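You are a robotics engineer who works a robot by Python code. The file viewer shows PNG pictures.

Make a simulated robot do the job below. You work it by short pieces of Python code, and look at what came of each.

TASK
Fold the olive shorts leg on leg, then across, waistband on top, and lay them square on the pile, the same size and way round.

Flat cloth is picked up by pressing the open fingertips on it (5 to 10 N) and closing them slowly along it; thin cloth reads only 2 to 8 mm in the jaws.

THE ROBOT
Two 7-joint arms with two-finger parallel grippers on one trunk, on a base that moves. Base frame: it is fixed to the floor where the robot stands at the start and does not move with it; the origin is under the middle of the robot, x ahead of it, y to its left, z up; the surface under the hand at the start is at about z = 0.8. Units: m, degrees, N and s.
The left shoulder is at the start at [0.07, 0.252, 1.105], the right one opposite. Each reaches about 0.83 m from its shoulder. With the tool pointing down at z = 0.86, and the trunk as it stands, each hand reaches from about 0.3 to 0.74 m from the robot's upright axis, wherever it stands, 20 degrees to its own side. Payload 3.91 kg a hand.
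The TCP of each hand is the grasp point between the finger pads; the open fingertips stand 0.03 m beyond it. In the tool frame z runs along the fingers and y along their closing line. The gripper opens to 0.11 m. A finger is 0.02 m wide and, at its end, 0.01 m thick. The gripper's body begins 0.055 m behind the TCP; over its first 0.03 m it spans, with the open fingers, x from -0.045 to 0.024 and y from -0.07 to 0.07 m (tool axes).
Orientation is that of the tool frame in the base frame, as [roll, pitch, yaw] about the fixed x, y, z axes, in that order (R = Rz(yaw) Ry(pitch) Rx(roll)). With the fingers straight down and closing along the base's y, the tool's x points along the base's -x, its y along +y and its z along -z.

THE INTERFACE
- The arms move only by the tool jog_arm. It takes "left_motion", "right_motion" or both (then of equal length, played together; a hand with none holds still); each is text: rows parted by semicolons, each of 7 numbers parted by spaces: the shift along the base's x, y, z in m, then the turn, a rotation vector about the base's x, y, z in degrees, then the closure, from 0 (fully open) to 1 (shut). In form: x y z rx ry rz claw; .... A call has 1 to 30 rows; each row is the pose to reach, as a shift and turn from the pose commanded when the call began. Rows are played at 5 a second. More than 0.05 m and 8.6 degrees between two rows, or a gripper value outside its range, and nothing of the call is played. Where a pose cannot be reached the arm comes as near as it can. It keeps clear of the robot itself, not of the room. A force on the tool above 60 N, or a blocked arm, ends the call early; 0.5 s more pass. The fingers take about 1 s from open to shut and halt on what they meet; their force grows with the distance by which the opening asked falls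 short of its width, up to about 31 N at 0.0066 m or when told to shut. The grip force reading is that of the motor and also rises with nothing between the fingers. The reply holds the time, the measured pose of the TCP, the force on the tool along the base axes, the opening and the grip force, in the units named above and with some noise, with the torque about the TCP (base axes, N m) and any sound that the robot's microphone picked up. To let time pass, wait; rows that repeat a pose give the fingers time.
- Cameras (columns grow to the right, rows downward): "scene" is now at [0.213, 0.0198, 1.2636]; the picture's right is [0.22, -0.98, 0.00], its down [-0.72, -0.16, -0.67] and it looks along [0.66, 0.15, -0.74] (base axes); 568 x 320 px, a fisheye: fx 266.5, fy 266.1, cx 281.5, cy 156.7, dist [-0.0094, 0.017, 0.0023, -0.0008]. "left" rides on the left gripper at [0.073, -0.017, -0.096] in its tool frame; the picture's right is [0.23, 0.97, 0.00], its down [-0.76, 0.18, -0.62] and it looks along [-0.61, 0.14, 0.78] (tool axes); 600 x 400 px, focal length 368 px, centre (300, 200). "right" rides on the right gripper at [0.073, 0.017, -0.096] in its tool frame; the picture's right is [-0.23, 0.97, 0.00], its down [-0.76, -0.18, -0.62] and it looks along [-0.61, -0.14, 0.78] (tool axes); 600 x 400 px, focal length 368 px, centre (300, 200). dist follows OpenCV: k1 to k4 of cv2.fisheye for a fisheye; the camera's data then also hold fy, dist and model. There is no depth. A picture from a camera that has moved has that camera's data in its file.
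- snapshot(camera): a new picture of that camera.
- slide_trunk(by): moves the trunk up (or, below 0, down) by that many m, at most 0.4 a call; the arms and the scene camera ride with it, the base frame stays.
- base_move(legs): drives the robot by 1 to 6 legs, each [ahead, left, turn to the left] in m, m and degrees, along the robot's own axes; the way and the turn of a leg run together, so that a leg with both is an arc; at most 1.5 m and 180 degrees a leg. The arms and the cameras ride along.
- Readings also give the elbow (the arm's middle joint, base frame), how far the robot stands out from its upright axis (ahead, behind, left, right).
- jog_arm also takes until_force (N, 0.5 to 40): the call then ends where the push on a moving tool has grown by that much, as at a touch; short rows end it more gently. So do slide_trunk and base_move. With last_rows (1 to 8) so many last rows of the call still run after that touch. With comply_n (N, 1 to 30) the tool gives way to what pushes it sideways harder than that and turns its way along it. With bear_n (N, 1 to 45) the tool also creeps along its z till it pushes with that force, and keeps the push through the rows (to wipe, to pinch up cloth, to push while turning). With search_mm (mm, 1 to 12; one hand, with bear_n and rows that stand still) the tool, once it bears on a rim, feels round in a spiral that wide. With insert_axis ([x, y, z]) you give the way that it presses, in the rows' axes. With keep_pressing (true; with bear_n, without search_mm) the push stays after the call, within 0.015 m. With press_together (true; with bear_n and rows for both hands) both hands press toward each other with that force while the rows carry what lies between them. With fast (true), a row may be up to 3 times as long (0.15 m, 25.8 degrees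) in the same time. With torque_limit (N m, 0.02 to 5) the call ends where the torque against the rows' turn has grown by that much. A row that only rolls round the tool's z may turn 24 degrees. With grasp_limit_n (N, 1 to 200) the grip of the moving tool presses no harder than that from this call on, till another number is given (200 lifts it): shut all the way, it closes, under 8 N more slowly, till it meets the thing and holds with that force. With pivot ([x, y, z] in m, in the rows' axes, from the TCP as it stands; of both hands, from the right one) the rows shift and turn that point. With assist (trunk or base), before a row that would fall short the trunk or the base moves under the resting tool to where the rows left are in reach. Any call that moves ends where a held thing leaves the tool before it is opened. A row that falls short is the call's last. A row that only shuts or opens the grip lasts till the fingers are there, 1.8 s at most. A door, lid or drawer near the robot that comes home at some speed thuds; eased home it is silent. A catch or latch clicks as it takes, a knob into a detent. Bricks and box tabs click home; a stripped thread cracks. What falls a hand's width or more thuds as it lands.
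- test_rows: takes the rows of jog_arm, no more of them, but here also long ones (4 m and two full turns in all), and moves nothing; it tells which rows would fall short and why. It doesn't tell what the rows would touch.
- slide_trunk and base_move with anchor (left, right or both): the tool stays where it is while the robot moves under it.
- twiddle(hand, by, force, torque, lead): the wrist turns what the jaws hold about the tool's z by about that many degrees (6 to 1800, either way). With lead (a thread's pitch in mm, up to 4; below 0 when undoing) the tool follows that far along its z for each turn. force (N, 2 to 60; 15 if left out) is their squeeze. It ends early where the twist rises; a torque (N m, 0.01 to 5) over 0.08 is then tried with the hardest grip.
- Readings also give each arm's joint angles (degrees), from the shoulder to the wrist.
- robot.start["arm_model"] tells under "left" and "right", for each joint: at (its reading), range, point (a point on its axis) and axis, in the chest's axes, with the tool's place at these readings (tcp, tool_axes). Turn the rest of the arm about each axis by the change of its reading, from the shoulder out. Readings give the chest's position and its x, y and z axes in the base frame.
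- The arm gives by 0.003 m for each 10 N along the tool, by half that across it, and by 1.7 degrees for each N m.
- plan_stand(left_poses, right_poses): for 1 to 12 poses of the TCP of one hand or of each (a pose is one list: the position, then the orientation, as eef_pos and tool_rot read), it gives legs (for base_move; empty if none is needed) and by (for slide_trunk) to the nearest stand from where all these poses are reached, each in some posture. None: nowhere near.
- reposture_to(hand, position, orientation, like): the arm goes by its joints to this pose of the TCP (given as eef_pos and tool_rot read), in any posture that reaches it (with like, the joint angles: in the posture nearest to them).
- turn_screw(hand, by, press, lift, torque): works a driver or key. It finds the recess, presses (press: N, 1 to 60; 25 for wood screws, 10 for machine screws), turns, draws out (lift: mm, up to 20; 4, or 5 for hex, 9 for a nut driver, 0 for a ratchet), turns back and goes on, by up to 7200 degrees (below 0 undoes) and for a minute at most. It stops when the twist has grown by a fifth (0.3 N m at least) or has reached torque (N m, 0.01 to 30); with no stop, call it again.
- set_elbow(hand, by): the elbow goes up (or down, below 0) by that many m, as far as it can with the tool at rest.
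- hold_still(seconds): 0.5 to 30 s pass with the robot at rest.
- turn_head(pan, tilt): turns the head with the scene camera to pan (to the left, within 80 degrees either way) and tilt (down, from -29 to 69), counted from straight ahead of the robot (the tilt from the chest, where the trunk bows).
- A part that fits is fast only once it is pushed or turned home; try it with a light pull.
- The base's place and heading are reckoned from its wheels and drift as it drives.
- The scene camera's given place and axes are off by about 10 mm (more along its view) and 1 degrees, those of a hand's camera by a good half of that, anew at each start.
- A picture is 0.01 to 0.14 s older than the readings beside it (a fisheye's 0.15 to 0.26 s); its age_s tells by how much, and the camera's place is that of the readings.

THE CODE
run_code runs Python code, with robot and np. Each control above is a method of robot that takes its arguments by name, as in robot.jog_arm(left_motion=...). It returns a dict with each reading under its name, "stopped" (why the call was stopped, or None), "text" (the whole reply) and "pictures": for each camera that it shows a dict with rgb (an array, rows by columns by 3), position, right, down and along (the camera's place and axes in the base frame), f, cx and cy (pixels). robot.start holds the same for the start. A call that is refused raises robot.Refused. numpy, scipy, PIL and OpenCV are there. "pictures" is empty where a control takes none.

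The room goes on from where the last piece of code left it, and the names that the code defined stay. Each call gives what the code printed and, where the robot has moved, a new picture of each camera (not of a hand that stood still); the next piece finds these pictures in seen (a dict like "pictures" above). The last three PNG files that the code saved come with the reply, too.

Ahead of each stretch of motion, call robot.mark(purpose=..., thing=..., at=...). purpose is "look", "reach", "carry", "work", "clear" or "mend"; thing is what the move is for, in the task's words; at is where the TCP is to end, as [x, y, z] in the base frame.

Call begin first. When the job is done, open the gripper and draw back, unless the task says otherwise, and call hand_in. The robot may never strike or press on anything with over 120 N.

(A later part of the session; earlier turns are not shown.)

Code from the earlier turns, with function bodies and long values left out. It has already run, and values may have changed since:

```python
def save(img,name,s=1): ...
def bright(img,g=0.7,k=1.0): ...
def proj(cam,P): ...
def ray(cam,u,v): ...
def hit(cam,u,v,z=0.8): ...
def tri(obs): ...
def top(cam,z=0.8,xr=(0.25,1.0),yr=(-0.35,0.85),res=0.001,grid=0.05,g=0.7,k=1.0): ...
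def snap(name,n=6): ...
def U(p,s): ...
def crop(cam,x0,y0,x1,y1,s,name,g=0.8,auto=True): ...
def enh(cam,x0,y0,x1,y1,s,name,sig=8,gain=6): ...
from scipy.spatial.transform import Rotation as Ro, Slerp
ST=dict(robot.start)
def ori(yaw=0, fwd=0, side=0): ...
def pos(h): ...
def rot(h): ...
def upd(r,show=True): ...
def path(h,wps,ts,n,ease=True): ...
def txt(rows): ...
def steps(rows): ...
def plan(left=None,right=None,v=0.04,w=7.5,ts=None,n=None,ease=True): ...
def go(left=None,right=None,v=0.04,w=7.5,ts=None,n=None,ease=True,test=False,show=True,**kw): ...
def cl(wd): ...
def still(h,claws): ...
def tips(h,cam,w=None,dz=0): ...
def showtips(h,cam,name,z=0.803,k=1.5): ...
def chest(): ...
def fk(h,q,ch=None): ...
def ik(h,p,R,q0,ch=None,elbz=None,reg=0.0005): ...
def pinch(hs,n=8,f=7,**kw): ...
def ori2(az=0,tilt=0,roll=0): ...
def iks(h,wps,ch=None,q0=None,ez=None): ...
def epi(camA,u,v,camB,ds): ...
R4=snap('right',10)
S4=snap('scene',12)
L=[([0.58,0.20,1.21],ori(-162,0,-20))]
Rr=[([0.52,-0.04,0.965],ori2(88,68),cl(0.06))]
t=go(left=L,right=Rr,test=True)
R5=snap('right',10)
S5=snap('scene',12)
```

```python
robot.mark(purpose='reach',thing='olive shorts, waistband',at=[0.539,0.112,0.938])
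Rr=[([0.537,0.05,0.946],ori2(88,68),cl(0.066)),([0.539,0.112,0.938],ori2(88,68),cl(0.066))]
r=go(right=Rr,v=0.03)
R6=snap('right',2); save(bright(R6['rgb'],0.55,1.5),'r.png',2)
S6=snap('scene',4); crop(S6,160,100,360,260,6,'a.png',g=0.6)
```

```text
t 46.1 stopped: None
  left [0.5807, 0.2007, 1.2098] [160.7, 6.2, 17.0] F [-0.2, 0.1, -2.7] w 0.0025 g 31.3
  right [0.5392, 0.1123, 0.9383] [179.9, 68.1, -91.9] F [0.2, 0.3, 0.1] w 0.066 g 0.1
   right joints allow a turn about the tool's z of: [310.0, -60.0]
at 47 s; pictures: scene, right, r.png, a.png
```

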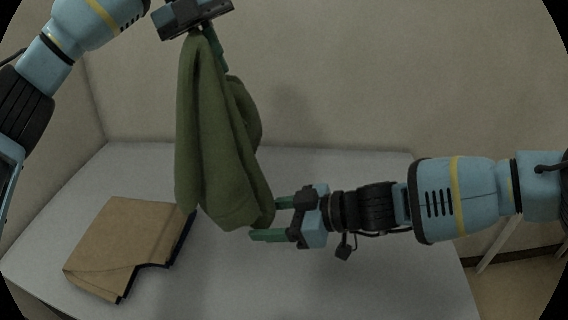

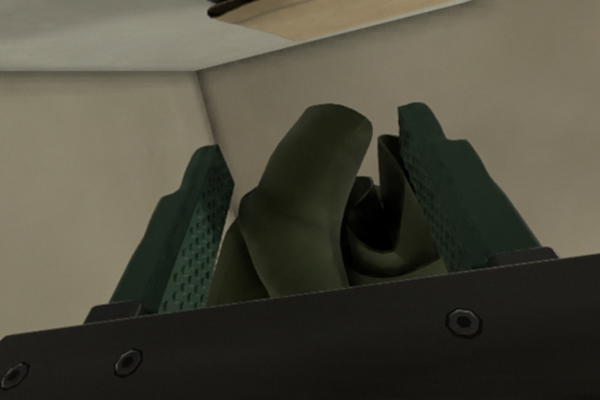

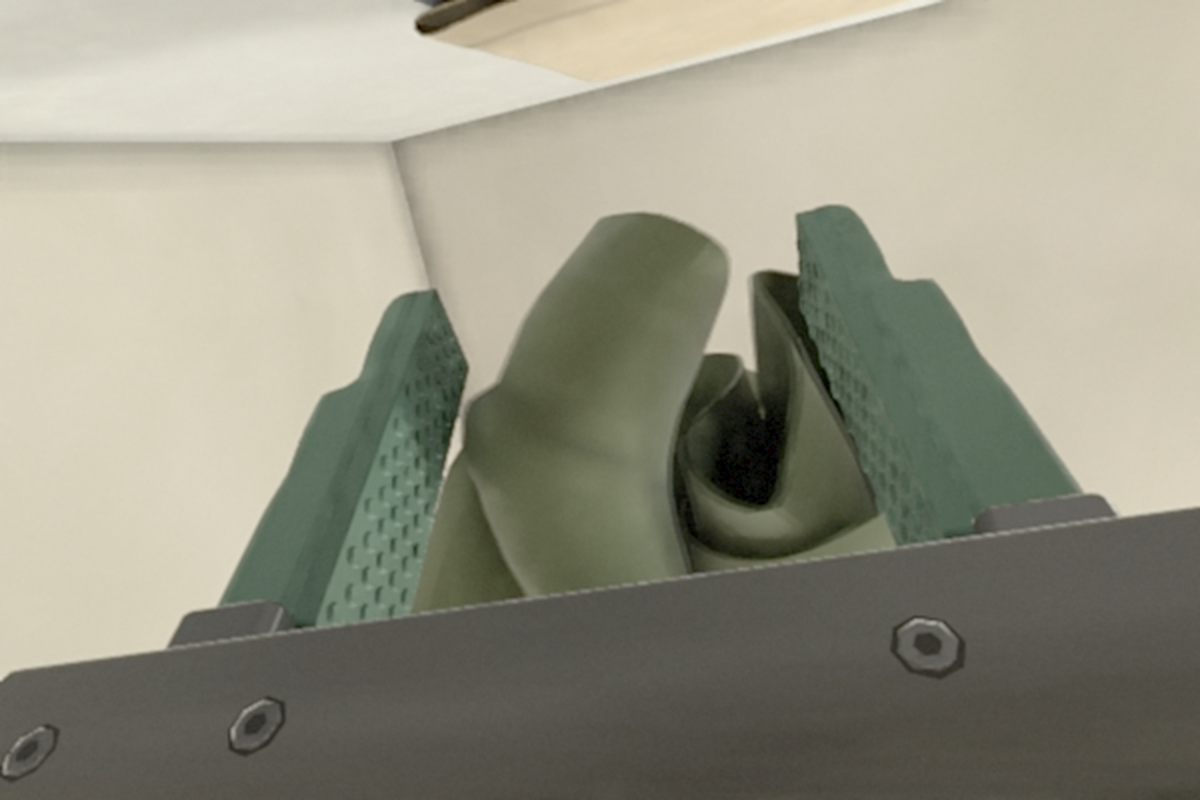

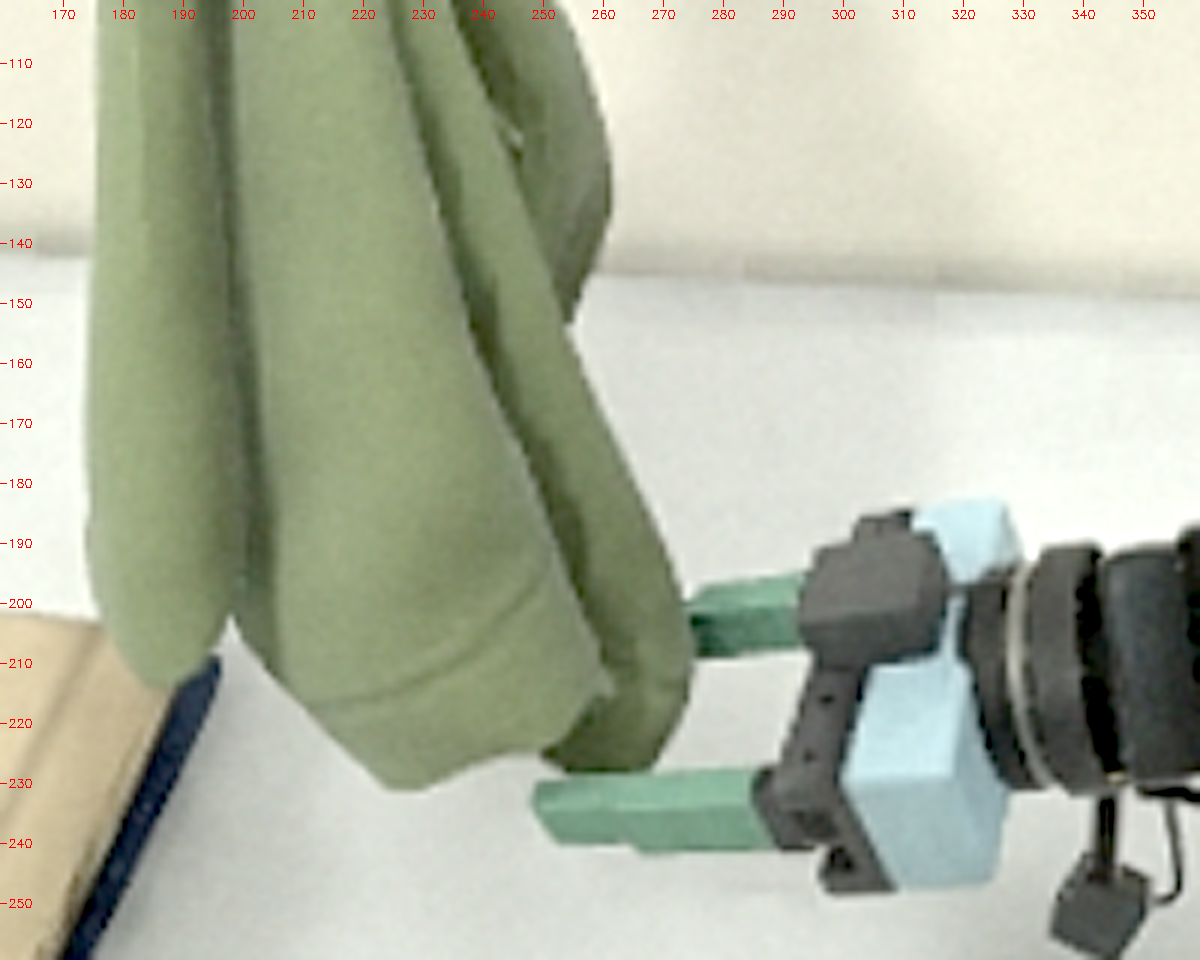

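```python
r=upd(robot.jog_arm(right_motion=still('right',[0.6,0.8,1,1])))
print(ST['right_joint angles'],ST['left_joint angles'])
Rr=[([0.53,0.0,1.05],ori2(75,68)),([0.53,-0.08,1.22],ori2(60,65))]
L=[([0.58,0.20,1.2],ori(-150,0,-20)),([0.58,0.17,1.17],ori(-125,0,-15))]
iks('right',Rr); iks('left',L); t=go(left=L,right=Rr,test=True)
```

```text
t 49.5 stopped: None
  left [0.5807, 0.2006, 1.2098] [160.7, 6.2, 17.0] F [-0.3, 0.1, -2.6] w 0.0025 g 31.0
  right [0.5395, 0.1119, 0.9384] [179.6, 68.1, -92.2] F [0.2, 0.2, 0.4] w 0.004 g 30.5
   right joints allow a turn about the tool's z of: [310.0, -60.0]
[135.6, 9.0, -131.3, 85.9, -131.5, -25.4, -127.5] [140.3, 29.1, -73.0, 60.1, 111.0, -109.8, -119.4]
right [0.53 0.   1.05] [ 155.   29. -133.  109. -127.  -15. -124.] err 0.0 elb [ 0.33 -0.4   1.26]
right [ 0.53 -0.08  1.22] [ 170.   42. -129.  109. -164.  -13.  -74.] err 0.0208 elb [ 0.25 -0.46  1.3 ]
left [0.58 0.2  1.2 ] [ 140.   30.  -74.   62.  112. -108. -107.] err 0.0 elb [0.35 0.39 1.22]
left [0.58 0.17 1.17] [ 140.   28.  -79.   67.  111. -105.  -79.] err 0.0 elb [0.36 0.38 1.22]
11 rows; right hand would fall short: row 8, 9, 10, 11 (row 8: joint 1, 5 at its end (1 is at the shoulder); short by 0.006 m and 1.0 degrees; another posture of the arm reaches the last pose; with assist the robot looks for a place from which the rows are in reach)
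at 50 s; pictures: scene, right
```

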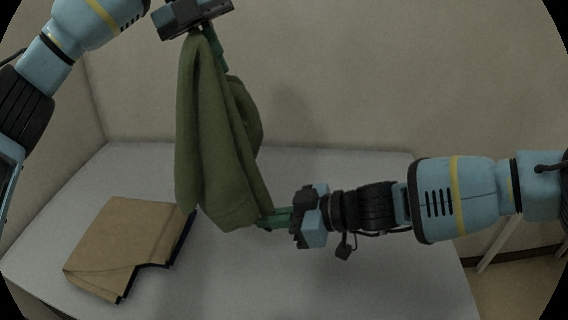

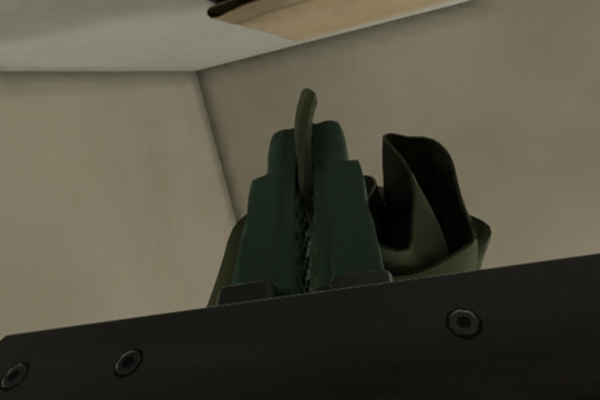

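```python
def jpath(h,q1,n=6,ch=None):
    q0=np.array(ST[h+'_joint angles']); p0,R0,_=fk(h,q0,ch); out=[]
    dp=pos(h)-p0
    for s in np.linspace(0,1,n+1)[1:]:
        p,R,_=fk(h,q0+s*(q1-q0),ch); out.append((p+dp,Ro.from_matrix(R)))
    return out
for az,tl in((45,55),(55,45),(70,35),(40,70)):
    q,e,el=ik('right',np.array([0.53,-0.06,1.2]),ori2(az,tl),np.array([140,35,-90,100,-90,60,-150.]),reg=0.002); print(az,tl,q.round(0),round(e,4),el.round(2))
    W=jpath('right',q); print([np.round(w[0],2) for w in W])
    go(right=W,test=True)
    go(right=[([0.53,-0.06,1.2],ori2(az,tl))],test=True)
```

```text
45 55 [ 145.   41.  -84.  111.  -92.   56. -145.] 0.0 [ 0.31 -0.45  1.22]
[array([0.57, 0.1 , 0.99]), array([0.59, 0.08, 1.04]), array([0.59, 0.06, 1.09]), array([0.59, 0.02, 1.13]), array([ 0.56, -0.02,  1.17]), array([ 0.53, -0.06,  1.2 ])]
12 rows; every row is in reach
10 rows; right hand would fall short: row 6, 7, 8, 9, 10 (row 6: joint 1 at its end (1 is at the shoulder); short by 0.005 m and 1.0 degrees; another posture of the arm reaches the last pose; with assist the robot looks for a place from which the rows are in reach)
55 45 [ 143.   37.  -81.  101.  -77.   65. -165.] 0.0 [ 0.33 -0.43  1.22]
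[array([0.58, 0.11, 0.99]), array([0.61, 0.08, 1.04]), array([0.62, 0.05, 1.09]), array([0.61, 0.02, 1.13]), array([ 0.58, -0.02,  1.17]), array([ 0.53, -0.06,  1.2 ])]
13 rows; every row is in reach
10 rows; right hand would fall short: row 6, 7, 8, 9, 10 (row 6: joint 1, 5 at its end (1 is at the shoulder); short by 0.01 m and 1.0 degrees; another posture of the arm reaches the last pose; with assist the robot looks for a place from which the rows are in reach)
70 35 [ 121.   22.  -45.   93.  -90.  100. -172.] 0.0123 [ 0.39 -0.35  1.13]
[array([0.57, 0.14, 0.99]), array([0.59, 0.14, 1.05]), array([0.6 , 0.11, 1.09]), array([0.59, 0.07, 1.13]), array([0.56, 0.02, 1.17]), array([ 0.52, -0.06,  1.2 ])]
14 rows; every row is in reach
10 rows; right hand would fall short: row 6, 7, 8, 9, 10 (row 6: joint 1, 5 at its end (1 is at the shoulder); short by 0.015 m and 2.0 degrees; another posture of the arm reaches the last pose; with assist the robot looks for a place from which the rows are in reach)
40 70 [ 137.   44.  -79.  121. -118.   51. -126.] 0.0 [ 0.32 -0.46  1.19]
[array([0.55, 0.11, 0.98]), array([0.56, 0.09, 1.03]), array([0.56, 0.07, 1.07]), array([0.56, 0.03, 1.12]), array([ 0.55, -0.01,  1.16]), array([ 0.53, -0.06,  1.2 ])]
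11 rows; every row is in reach
10 rows; every row is in reach
at 50 s; pictures: scene
```

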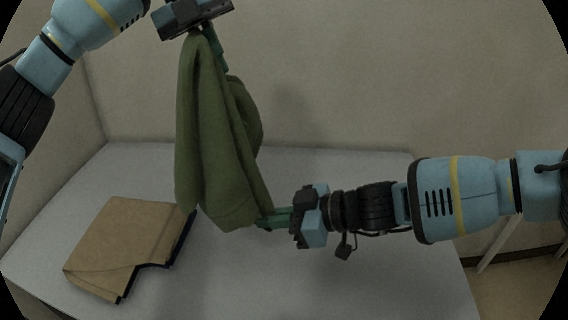

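```python
q,e,el=ik('right',np.array([0.53,-0.06,1.2]),ori2(45,55),np.array([140,35,-90,100,-90,60,-150.]),reg=0.002)
W=jpath('right',q)
p0=pos('left'); sl=Slerp([0,1],Ro.concatenate([rot('left'),ori(-115,0,-10)]))
L=[(p0+(np.array([0.58,0.19,1.17])-p0)*s,sl(s)) for s in np.linspace(0,1,7)[1:]]
t=go(left=L,right=W,test=True)
if 'every row' in t['text']:
    robot.mark(purpose='work',thing='olive shorts, take over by the waistband',at=[0.53,-0.06,1.2])
    r=go(left=L,right=W,v=0.035)
    print(ST['right_joint angles'])
    save(bright(r['pictures']['scene']['rgb']),'s.png',2)
    if not r['stopped']:
        robot.mark(purpose='clear',thing='olive shorts, left hand lets go',at=[0.58,0.19,1.17])
        r=upd(robot.jog_arm(left_motion=still('left',[0.6,0.4,0.4,0.4])))
```

```text
12 rows; every row is in reach
t 52.7 stopped: None
  left [0.5796, 0.1898, 1.1704] [176.0, 9.2, 64.7] F [-0.5, -0.1, -1.9] w 0.0025 g 30.9
  right [0.5296, -0.0602, 1.1992] [-179.9, 54.8, -135.1] F [0.7, 0.3, -1.0] w 0.004 g 31.8
   left joints allow a turn about the tool's z of: [100.0, -250.0] | right joints allow a turn about the tool's z of: [320.0, -20.0]
[151.9, 41.0, -92.5, 110.9, -88.8, 50.7, -144.8]
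Traceback (most recent call last):
  File "code25", line 11, in <module>
    save(bright(r['pictures']['scene']['rgb']),'s.png',2)
                ~~~~~~~~~~~~~^^^^^^^^^
KeyError: 'scene'
at 53 s; pictures: scene, right, left
```

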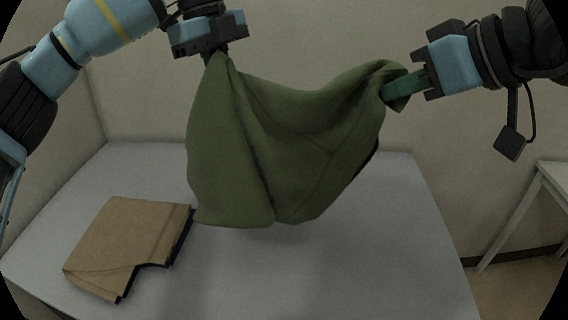

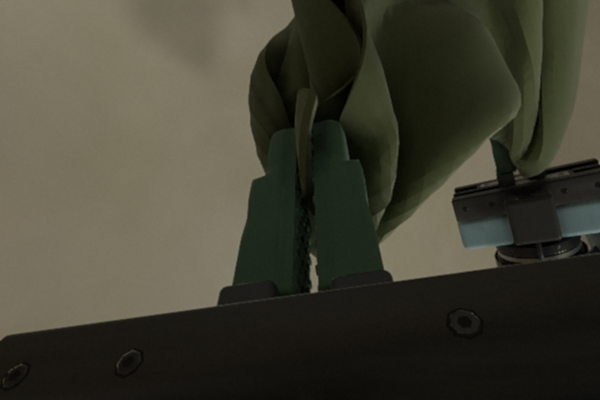

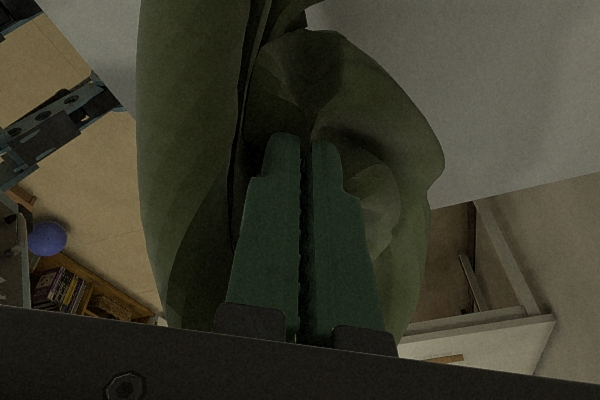

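```python
S=snap('scene',8); crop(S,170,30,440,250,5,'a.png',g=0.55)
robot.mark(purpose='clear',thing='olive shorts, left hand lets go',at=[0.58,0.19,1.17])
r=upd(robot.jog_arm(left_motion=still('left',[0.6,0.4,0.4,0.4])))
```

```text
t 57.0 stopped: None
  left [0.5792, 0.1899, 1.1701] [175.9, 9.1, 64.6] F [-0.5, 0.2, 0.1] w 0.0658 g 0.1
  right [0.5298, -0.0602, 1.1989] [-179.8, 54.8, -135.1] F [0.2, 0.3, -1.9] w 0.0043 g 30.9
   left joints allow a turn about the tool's z of: [100.0, -250.0]
at 57 s; pictures: scene, left, a.png
```

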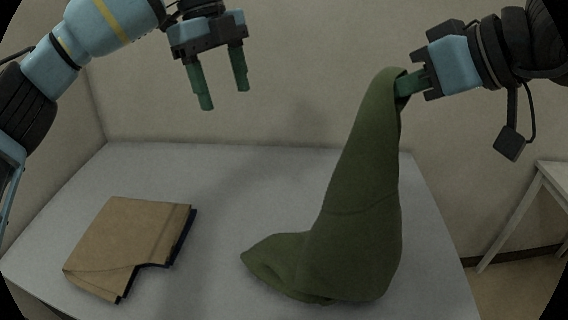

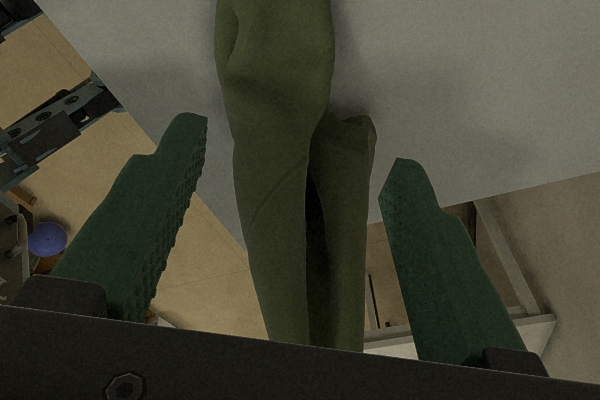

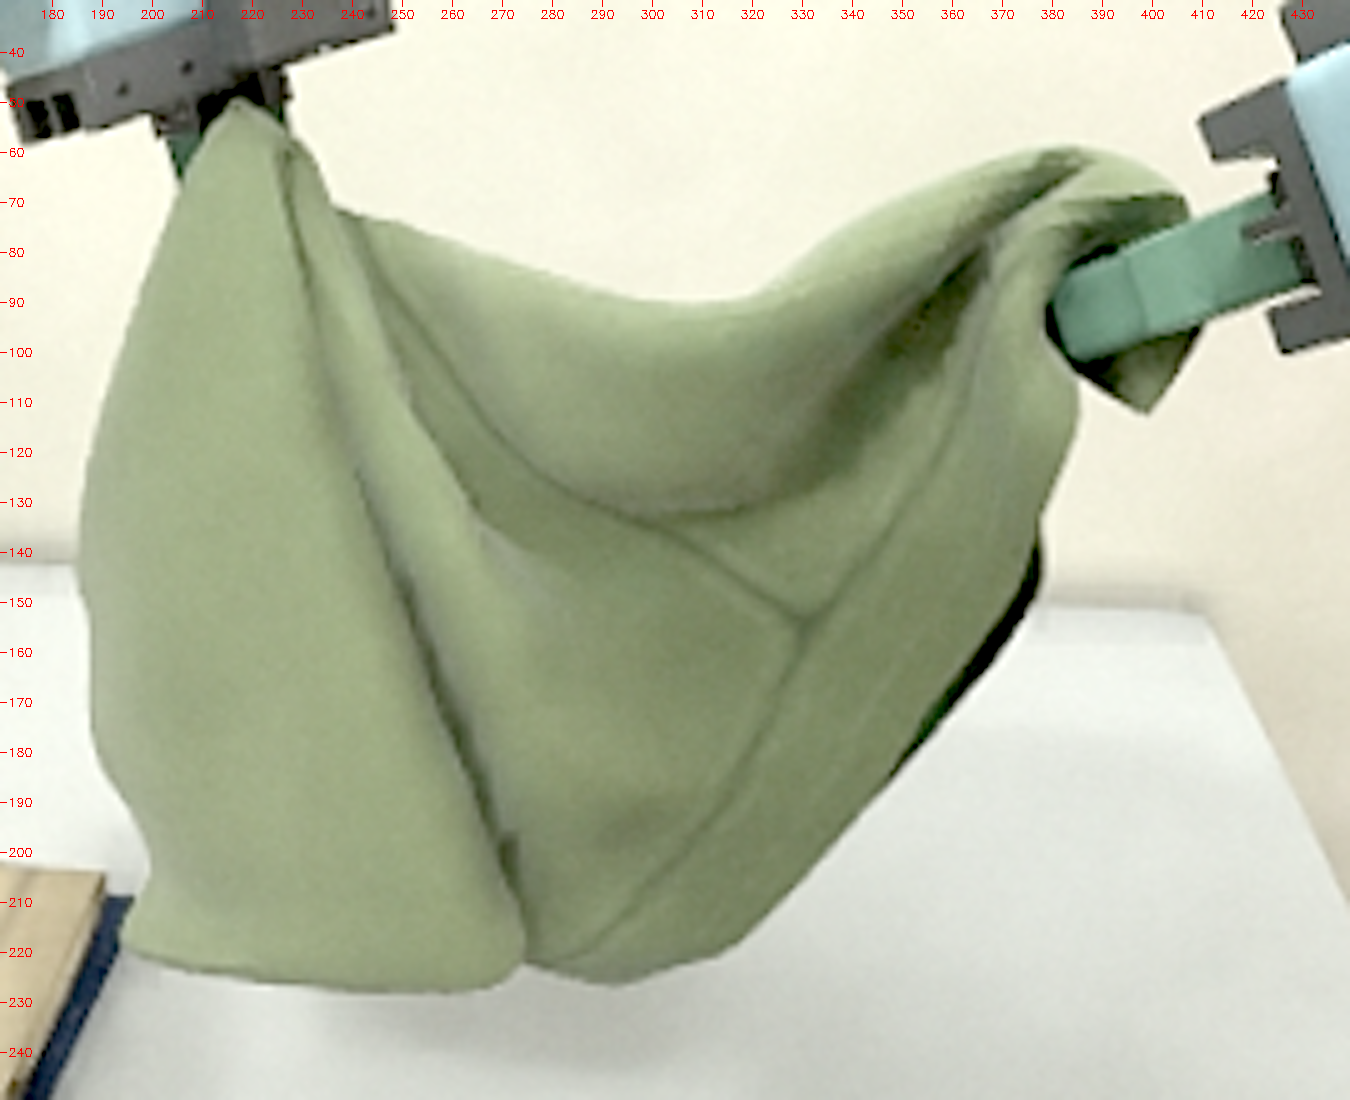

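```python
S=snap('scene',12); crop(S,225,50,440,320,4.5,'a.png',g=0.5)
L5=snap('left',12); crop(L5,180,0,420,360,3.3,'b.png',g=0.45)
R5=snap('right',8); save(bright(R5['rgb'],0.5,1.5),'r.png',2)
```

```text
at 64 s; pictures: a.png, b.png, r.png
```

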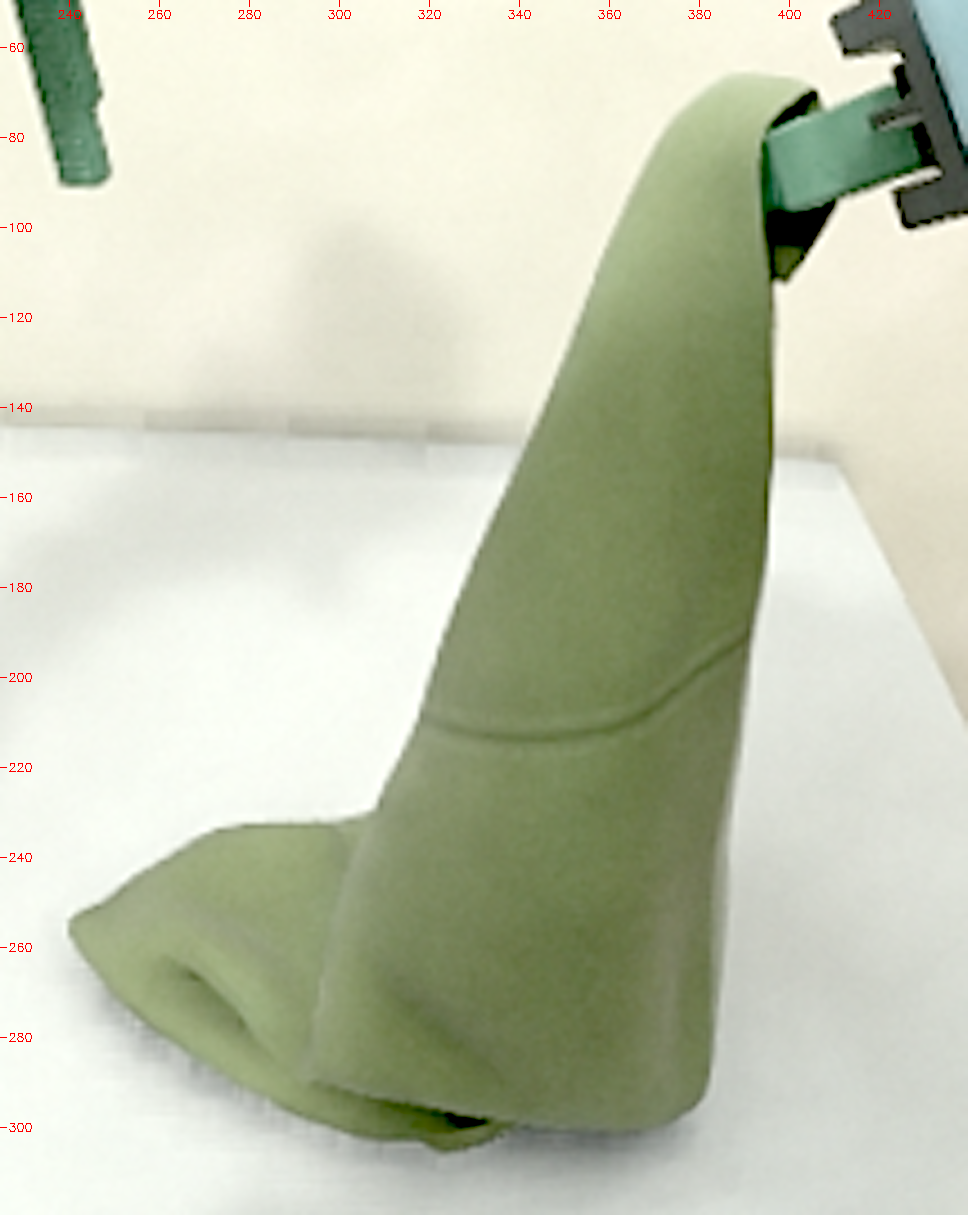

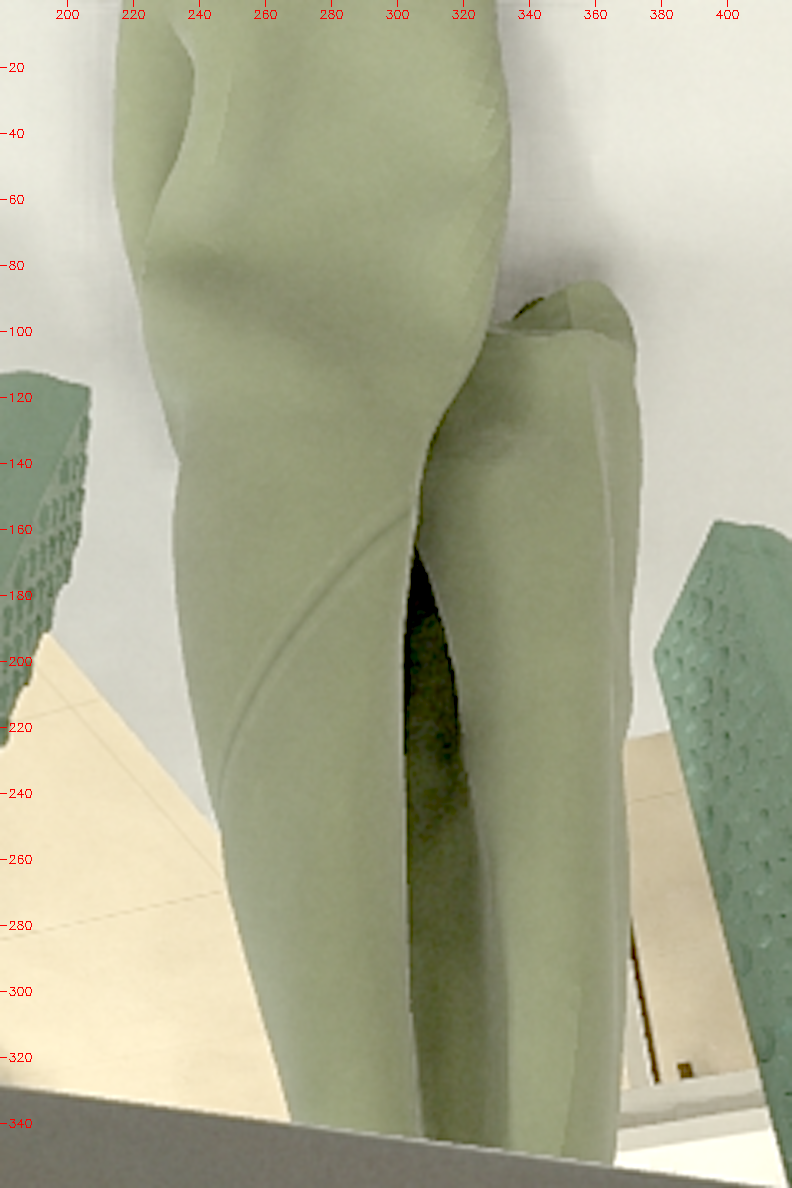

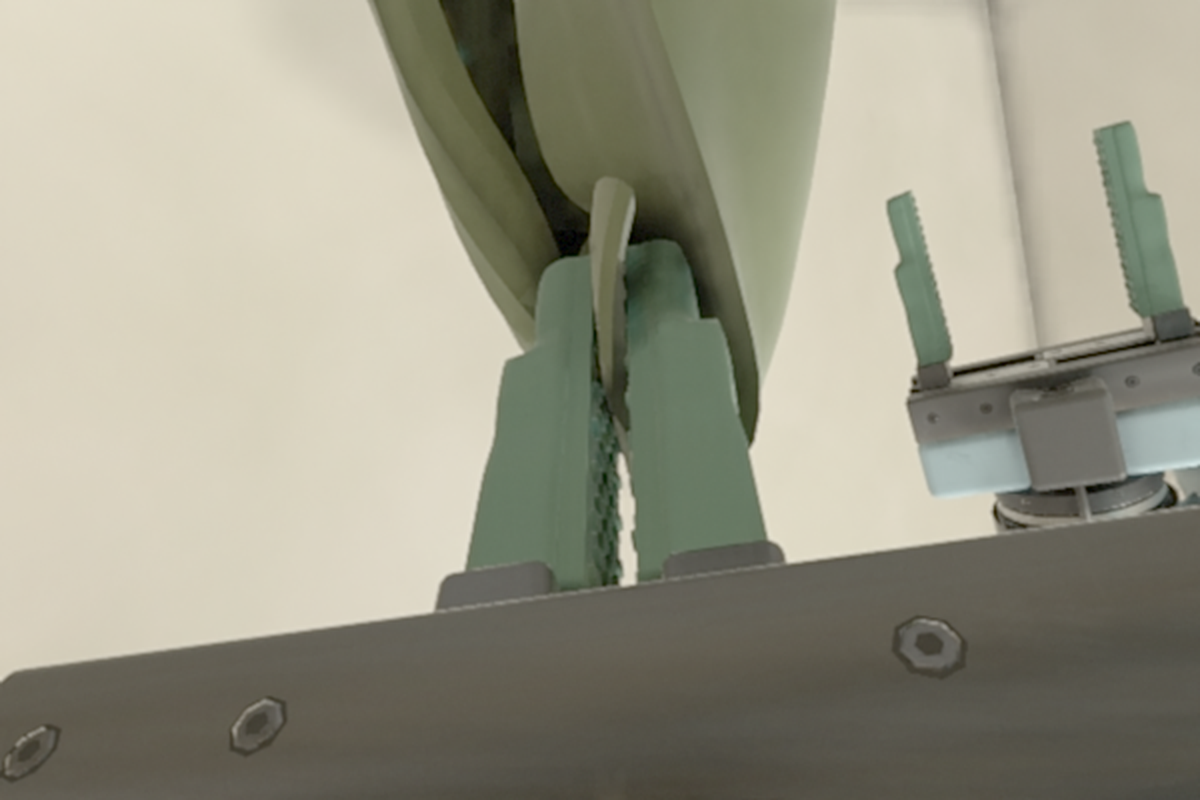

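```python
def pose(p,R): return [[float(x) for x in p],[float(x) for x in R.as_euler('xyz',degrees=True)]]
def pl(p,R): return [float(x) for x in p]+[float(x) for x in R.as_euler('xyz',degrees=True)]
for x,tl in((0.75,0),(0.8,0),(0.85,0),(0.9,0),(0.95,0),(0.85,30),(0.9,30),(0.95,30),(1.0,30)):
    try:
        r=robot.plan_stand(left_poses=[pl([x,0.22,0.83],ori(0,tl))],right_poses=[pl([x,-0.22,0.83],ori(0,tl))])
        print(x,tl,r['text'])
    except robot.Refused as ex: print(x,tl,'refused',ex)
print(ST['stands out'])
```

```text
0.75 0 legs: [[0.15, 0.0, 0.0]]
by: -0.1
0.8 0 legs: [[0.225, 0.0, 0.0]]
by: 0.0
0.85 0 legs: [[0.3, 0.0, 0.0]]
by: 0.1
0.9 0 legs: [[0.3, 0.0, 0.0]]
by: 0.1
0.95 0 legs: None
by: None
0.85 30 legs: [[0.225, 0.0, 0.0]]
by: 0.0
0.9 30 legs: [[0.225, 0.0, 0.0]]
by: 0.0
0.95 30 legs: [[0.3, 0.0, 0.0]]
by: 0.1
1.0 30 legs: [[0.3, 0.0, 0.0]]
by: 0.1
[0.64, 0.3, 0.46, 0.51]
at 64 s; pictures: scene
```

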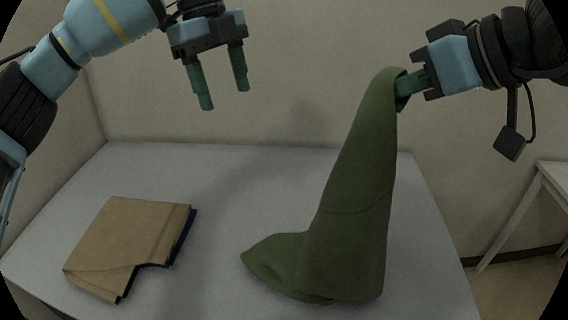

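```python
Rr=[([0.52,-0.06,1.28],ori2(40,50,-60)),([0.51,-0.04,1.35],ori2(45,55,-120)),([0.50,-0.02,1.40],ori2(55,65,-175))]
L=[([0.55,0.24,1.12],ori2(-70,20,-10)),([0.52,0.27,1.06],ori2(-70,45,0)),([0.50,0.26,1.0],ori2(-70,68,0))]
iks('right',Rr); iks('left',L); t=go(left=L,right=Rr,test=True)
```

```text
right [ 0.52 -0.06  1.28] [163.  35. -93.  99. -75.  61. -88.] err 0.0 elb [ 0.28 -0.42  1.3 ]
right [ 0.51 -0.04  1.35] [170.  31. -95.  90. -65.  58. -37.] err 0.0 elb [ 0.26 -0.4   1.33]
right [ 0.5  -0.02  1.4 ] [170.  31. -93.  86. -57.  50.   6.] err 0.0 elb [ 0.26 -0.4   1.34]
left [0.55 0.24 1.12] [137.  48. -82.  89. 111. -93. -34.] err 0.0 elb [0.3  0.48 1.18]
left [0.52 0.27 1.06] [124.  69. -80. 105. 121. -65. -36.] err 0.0 elb [0.22 0.55 1.12]
left [0.5  0.26 1.  ] [105.  78. -79. 112. 144. -40. -66.] err 0.0 elb [0.17 0.57 1.08]
30 rows; every row is in reach
at 64 s; pictures: scene
```

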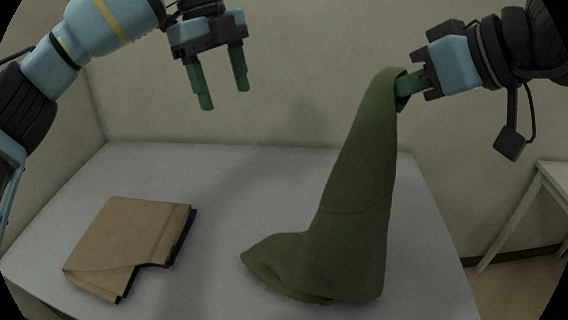

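```python
robot.mark(purpose='work',thing='olive shorts, lift by the waistband corner',at=[0.50,-0.02,1.40])
r=go(left=L,right=Rr,w=8.3)
print(ST['right_joint angles'],ST['left_joint angles'])
```

```text
t 69.5 stopped: None
  left [0.5008, 0.26, 0.9998] [-179.6, 67.9, 110.6] F [-0.7, 0.7, -0.2] w 0.0658 g 0.0
  right [0.4993, -0.0198, 1.4001] [168.6, -64.4, 67.5] F [0.2, 0.8, -2.0] w 0.0043 g 30.5
   left joints allow a turn about the tool's z of: [110.0, -250.0] | right joints allow a turn about the tool's z of: [160.0, -180.0]
[156.0, 29.0, -71.4, 86.1, -73.8, 62.1, 12.4] [99.6, 77.4, -73.1, 111.7, 141.3, -41.1, -63.6]
at 70 s; pictures: scene, right, left
```

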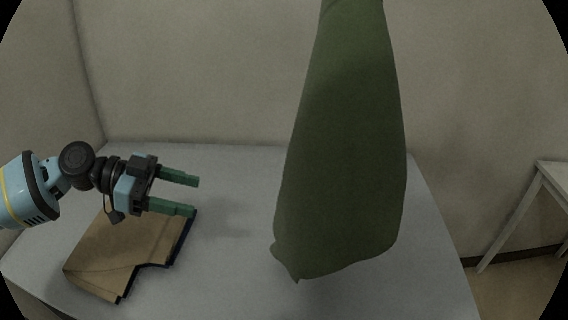

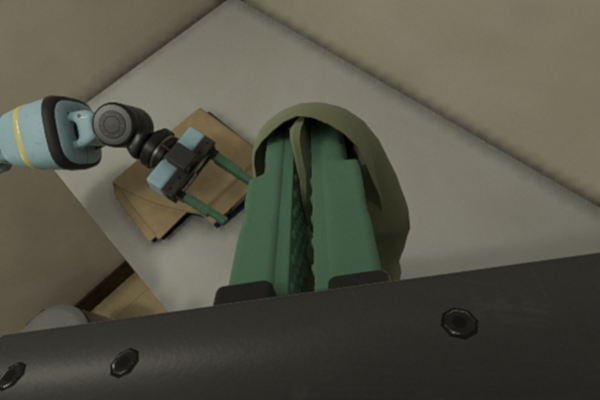

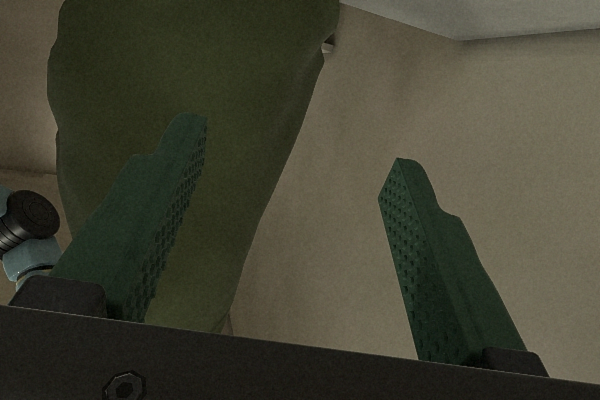

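```python
S=snap('scene',10); crop(S,220,0,460,320,3.8,'a.png',g=0.5)
L5=snap('left',10); save(bright(L5['rgb'],0.5,1.6),'l.png',2)
```

```text
at 71 s; pictures: a.png, l.png
```

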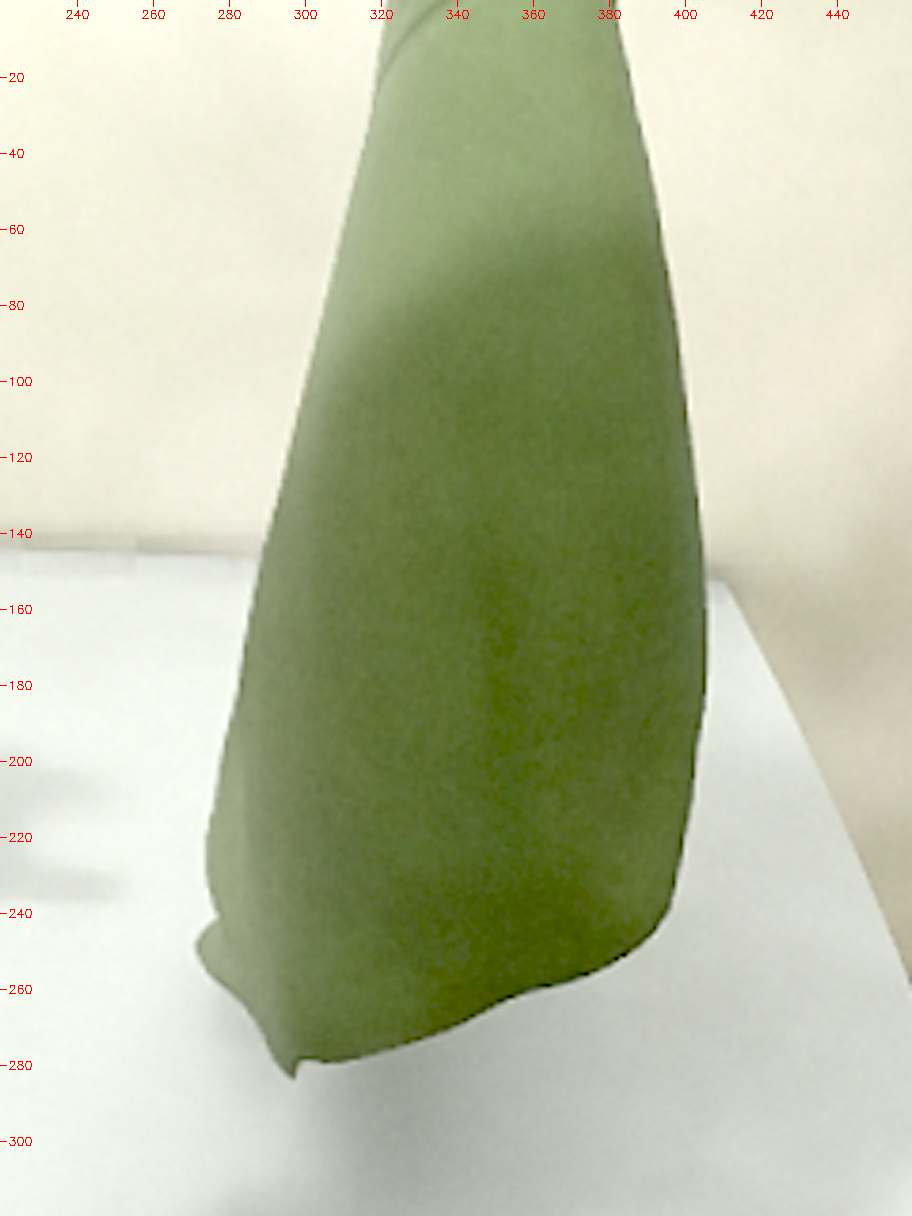

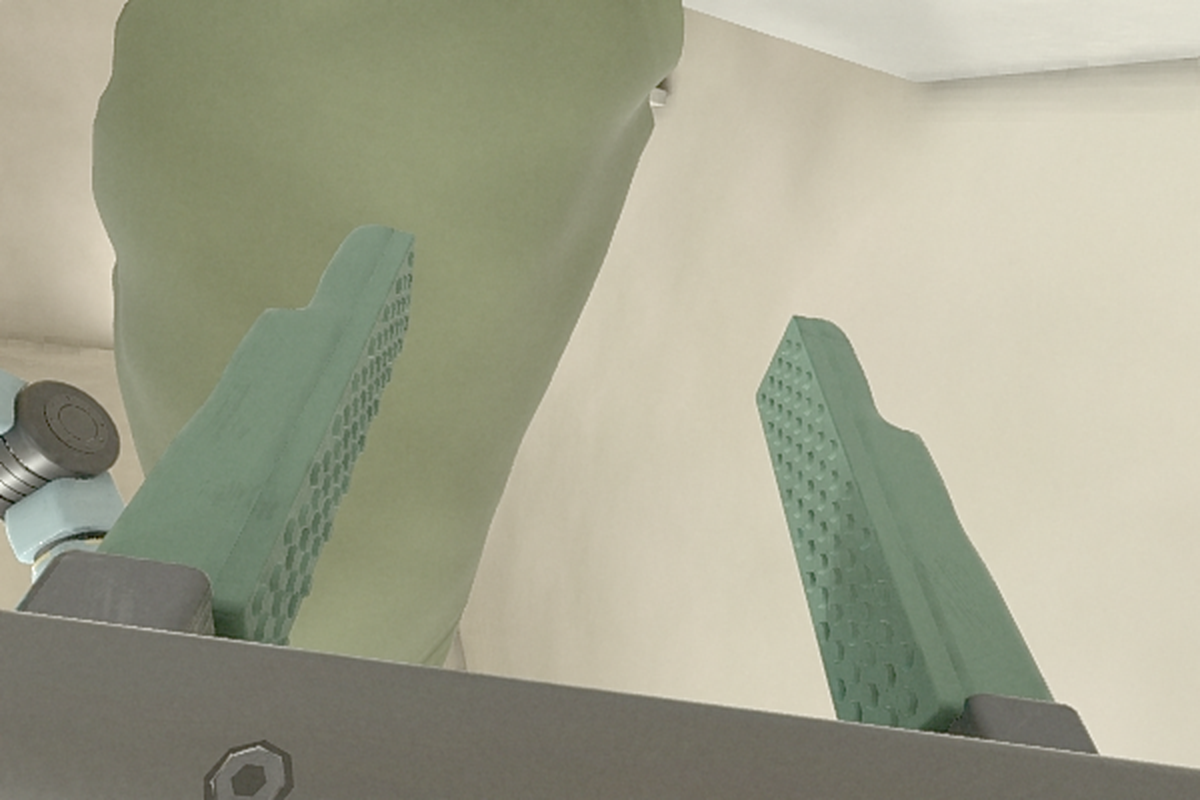

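```python
Rr=[([0.505,-0.03,1.41],ori2(62,52,-125)),([0.51,-0.04,1.42],ori2(70,42,-70))]
iks('right',Rr); t=go(right=Rr,test=True)
if 'every row' in t['text']:
    robot.mark(purpose='work',thing='olive shorts, turn the waistband to the left hand',at=[0.51,-0.04,1.42])
    r=go(right=Rr,w=7.5)
    print(ST['right_joint angles'])
```

```text
right [ 0.505 -0.03   1.41 ] [155.  20. -65.  68. -67.  82. -52.] err 0.0 elb [ 0.32 -0.34  1.3 ]
right [ 0.51 -0.04  1.42] [ 158.   11.  -61.   46.  -67.  100. -122.] err 0.0 elb [ 0.32 -0.29  1.32]
20 rows; every row is in reach
t 75.5 stopped: None
  left [0.5008, 0.2599, 1.0] [-179.6, 67.9, 110.6] F [-0.7, 0.6, -0.1] w 0.0658 g 0.1
  right [0.51, -0.0408, 1.4209] [139.7, 13.1, 174.8] F [0.2, 0.3, -2.2] w 0.0043 g 30.9
   right joints allow a turn about the tool's z of: [300.0, -50.0]
[157.5, 10.6, -59.7, 46.2, -68.3, 100.3, -122.1]
at 76 s; pictures: scene, right
```

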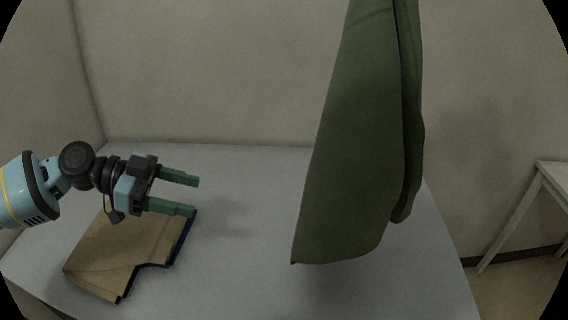

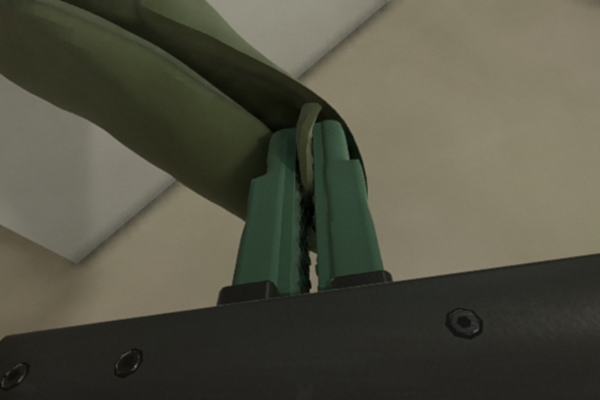

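```python
S=snap('scene',10); crop(S,220,0,460,320,3.8,'a.png',g=0.5)
L5=snap('left',10); save(bright(L5['rgb'],0.5,1.6),'l.png',2)
```

```text
at 80 s; pictures: a.png, l.png
```

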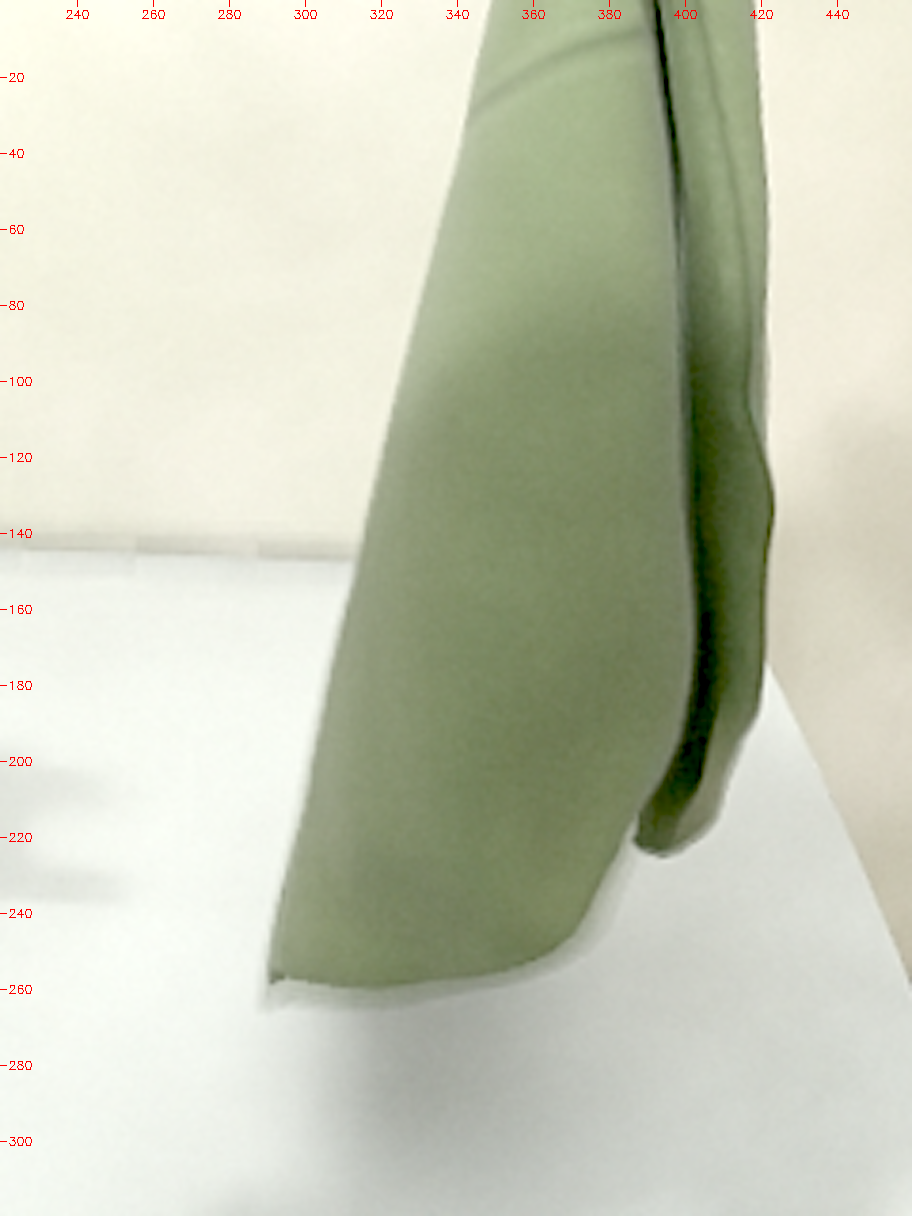

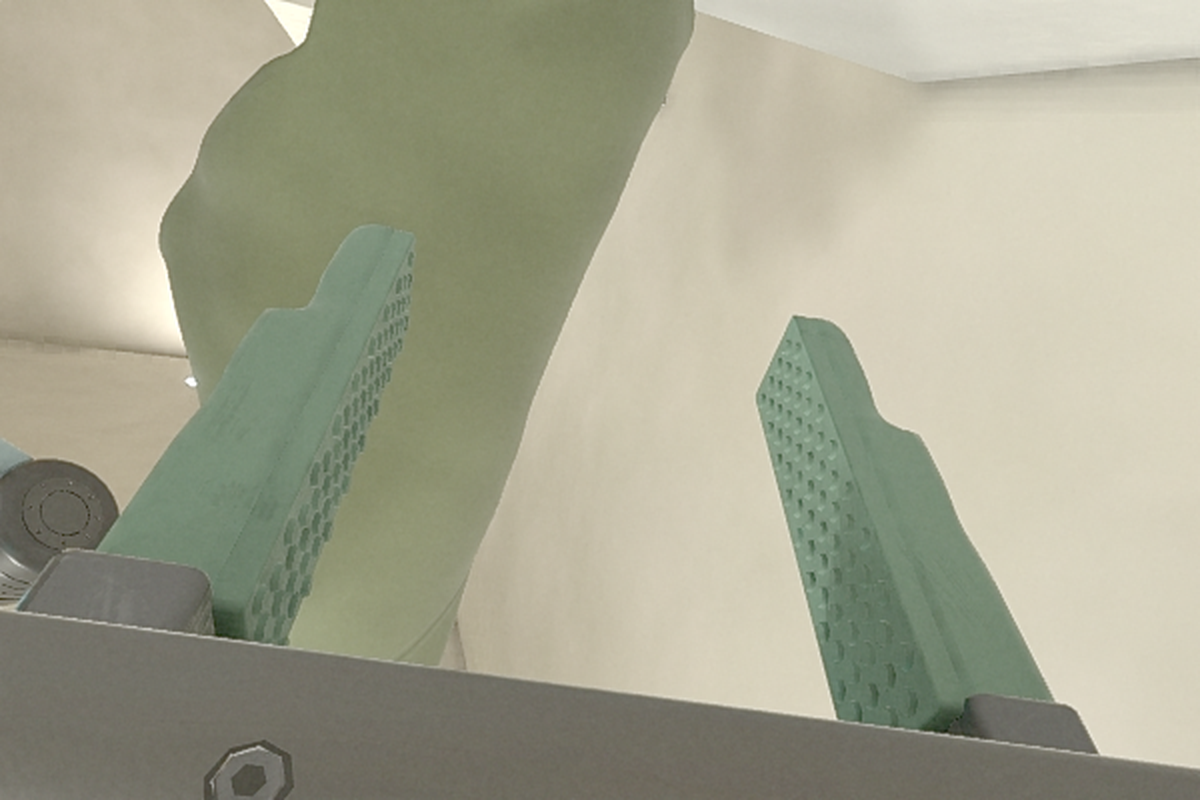

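```python
Rr=[([0.53,-0.06,1.42],ori2(30,48,-70)),([0.55,-0.09,1.42],ori2(-10,52,-70)),([0.56,-0.11,1.42],ori2(-45,55,-70))]
iks('right',Rr); t=go(right=Rr,test=True)
if 'every row' in t['text']:
    robot.mark(purpose='work',thing='olive shorts, turn the waistband to the left hand',at=[0.56,-0.11,1.42])
    r=go(right=Rr,w=7)
    print(ST['right_joint angles'])
```

```text
right [ 0.53 -0.06  1.42] [161.  17. -68.  66. -86.  92. -82.] err 0.0 elb [ 0.31 -0.32  1.33]
right [ 0.55 -0.09  1.42] [ 167.   11.  -81.   63. -102.  102.  -53.] err 0.0 elb [ 0.29 -0.29  1.35]
right [ 0.56 -0.11  1.42] [ 169.   -5.  -94.   39. -111.  114.  -42.] err 0.0 elb [ 0.29 -0.19  1.35]
20 rows; right hand would fall short: row 17, 18, 19, 20 (row 17: the arm would meet the robot's body; short by 0.003 m and 5.0 degrees; the last pose is in reach with the trunk moved by 0.05 m; with assist the robot looks for a place from which the rows are in reach)
at 80 s; pictures: scene
```

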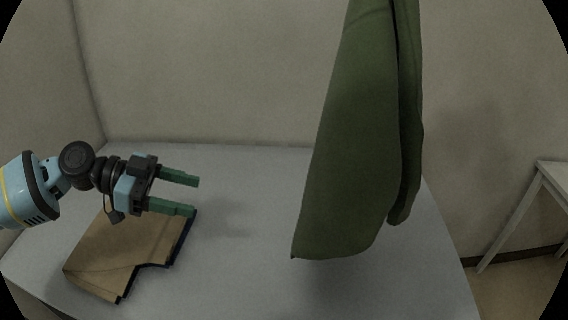

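```python
_=snap('scene',8)
S=snap('scene',10); crop(S,260,0,500,320,3.8,'a.png',g=0.5)
L5=snap('left',10); save(bright(L5['rgb'],0.5,1.6),'l.png',2)
```

```text
at 80 s; pictures: a.png, l.png
```

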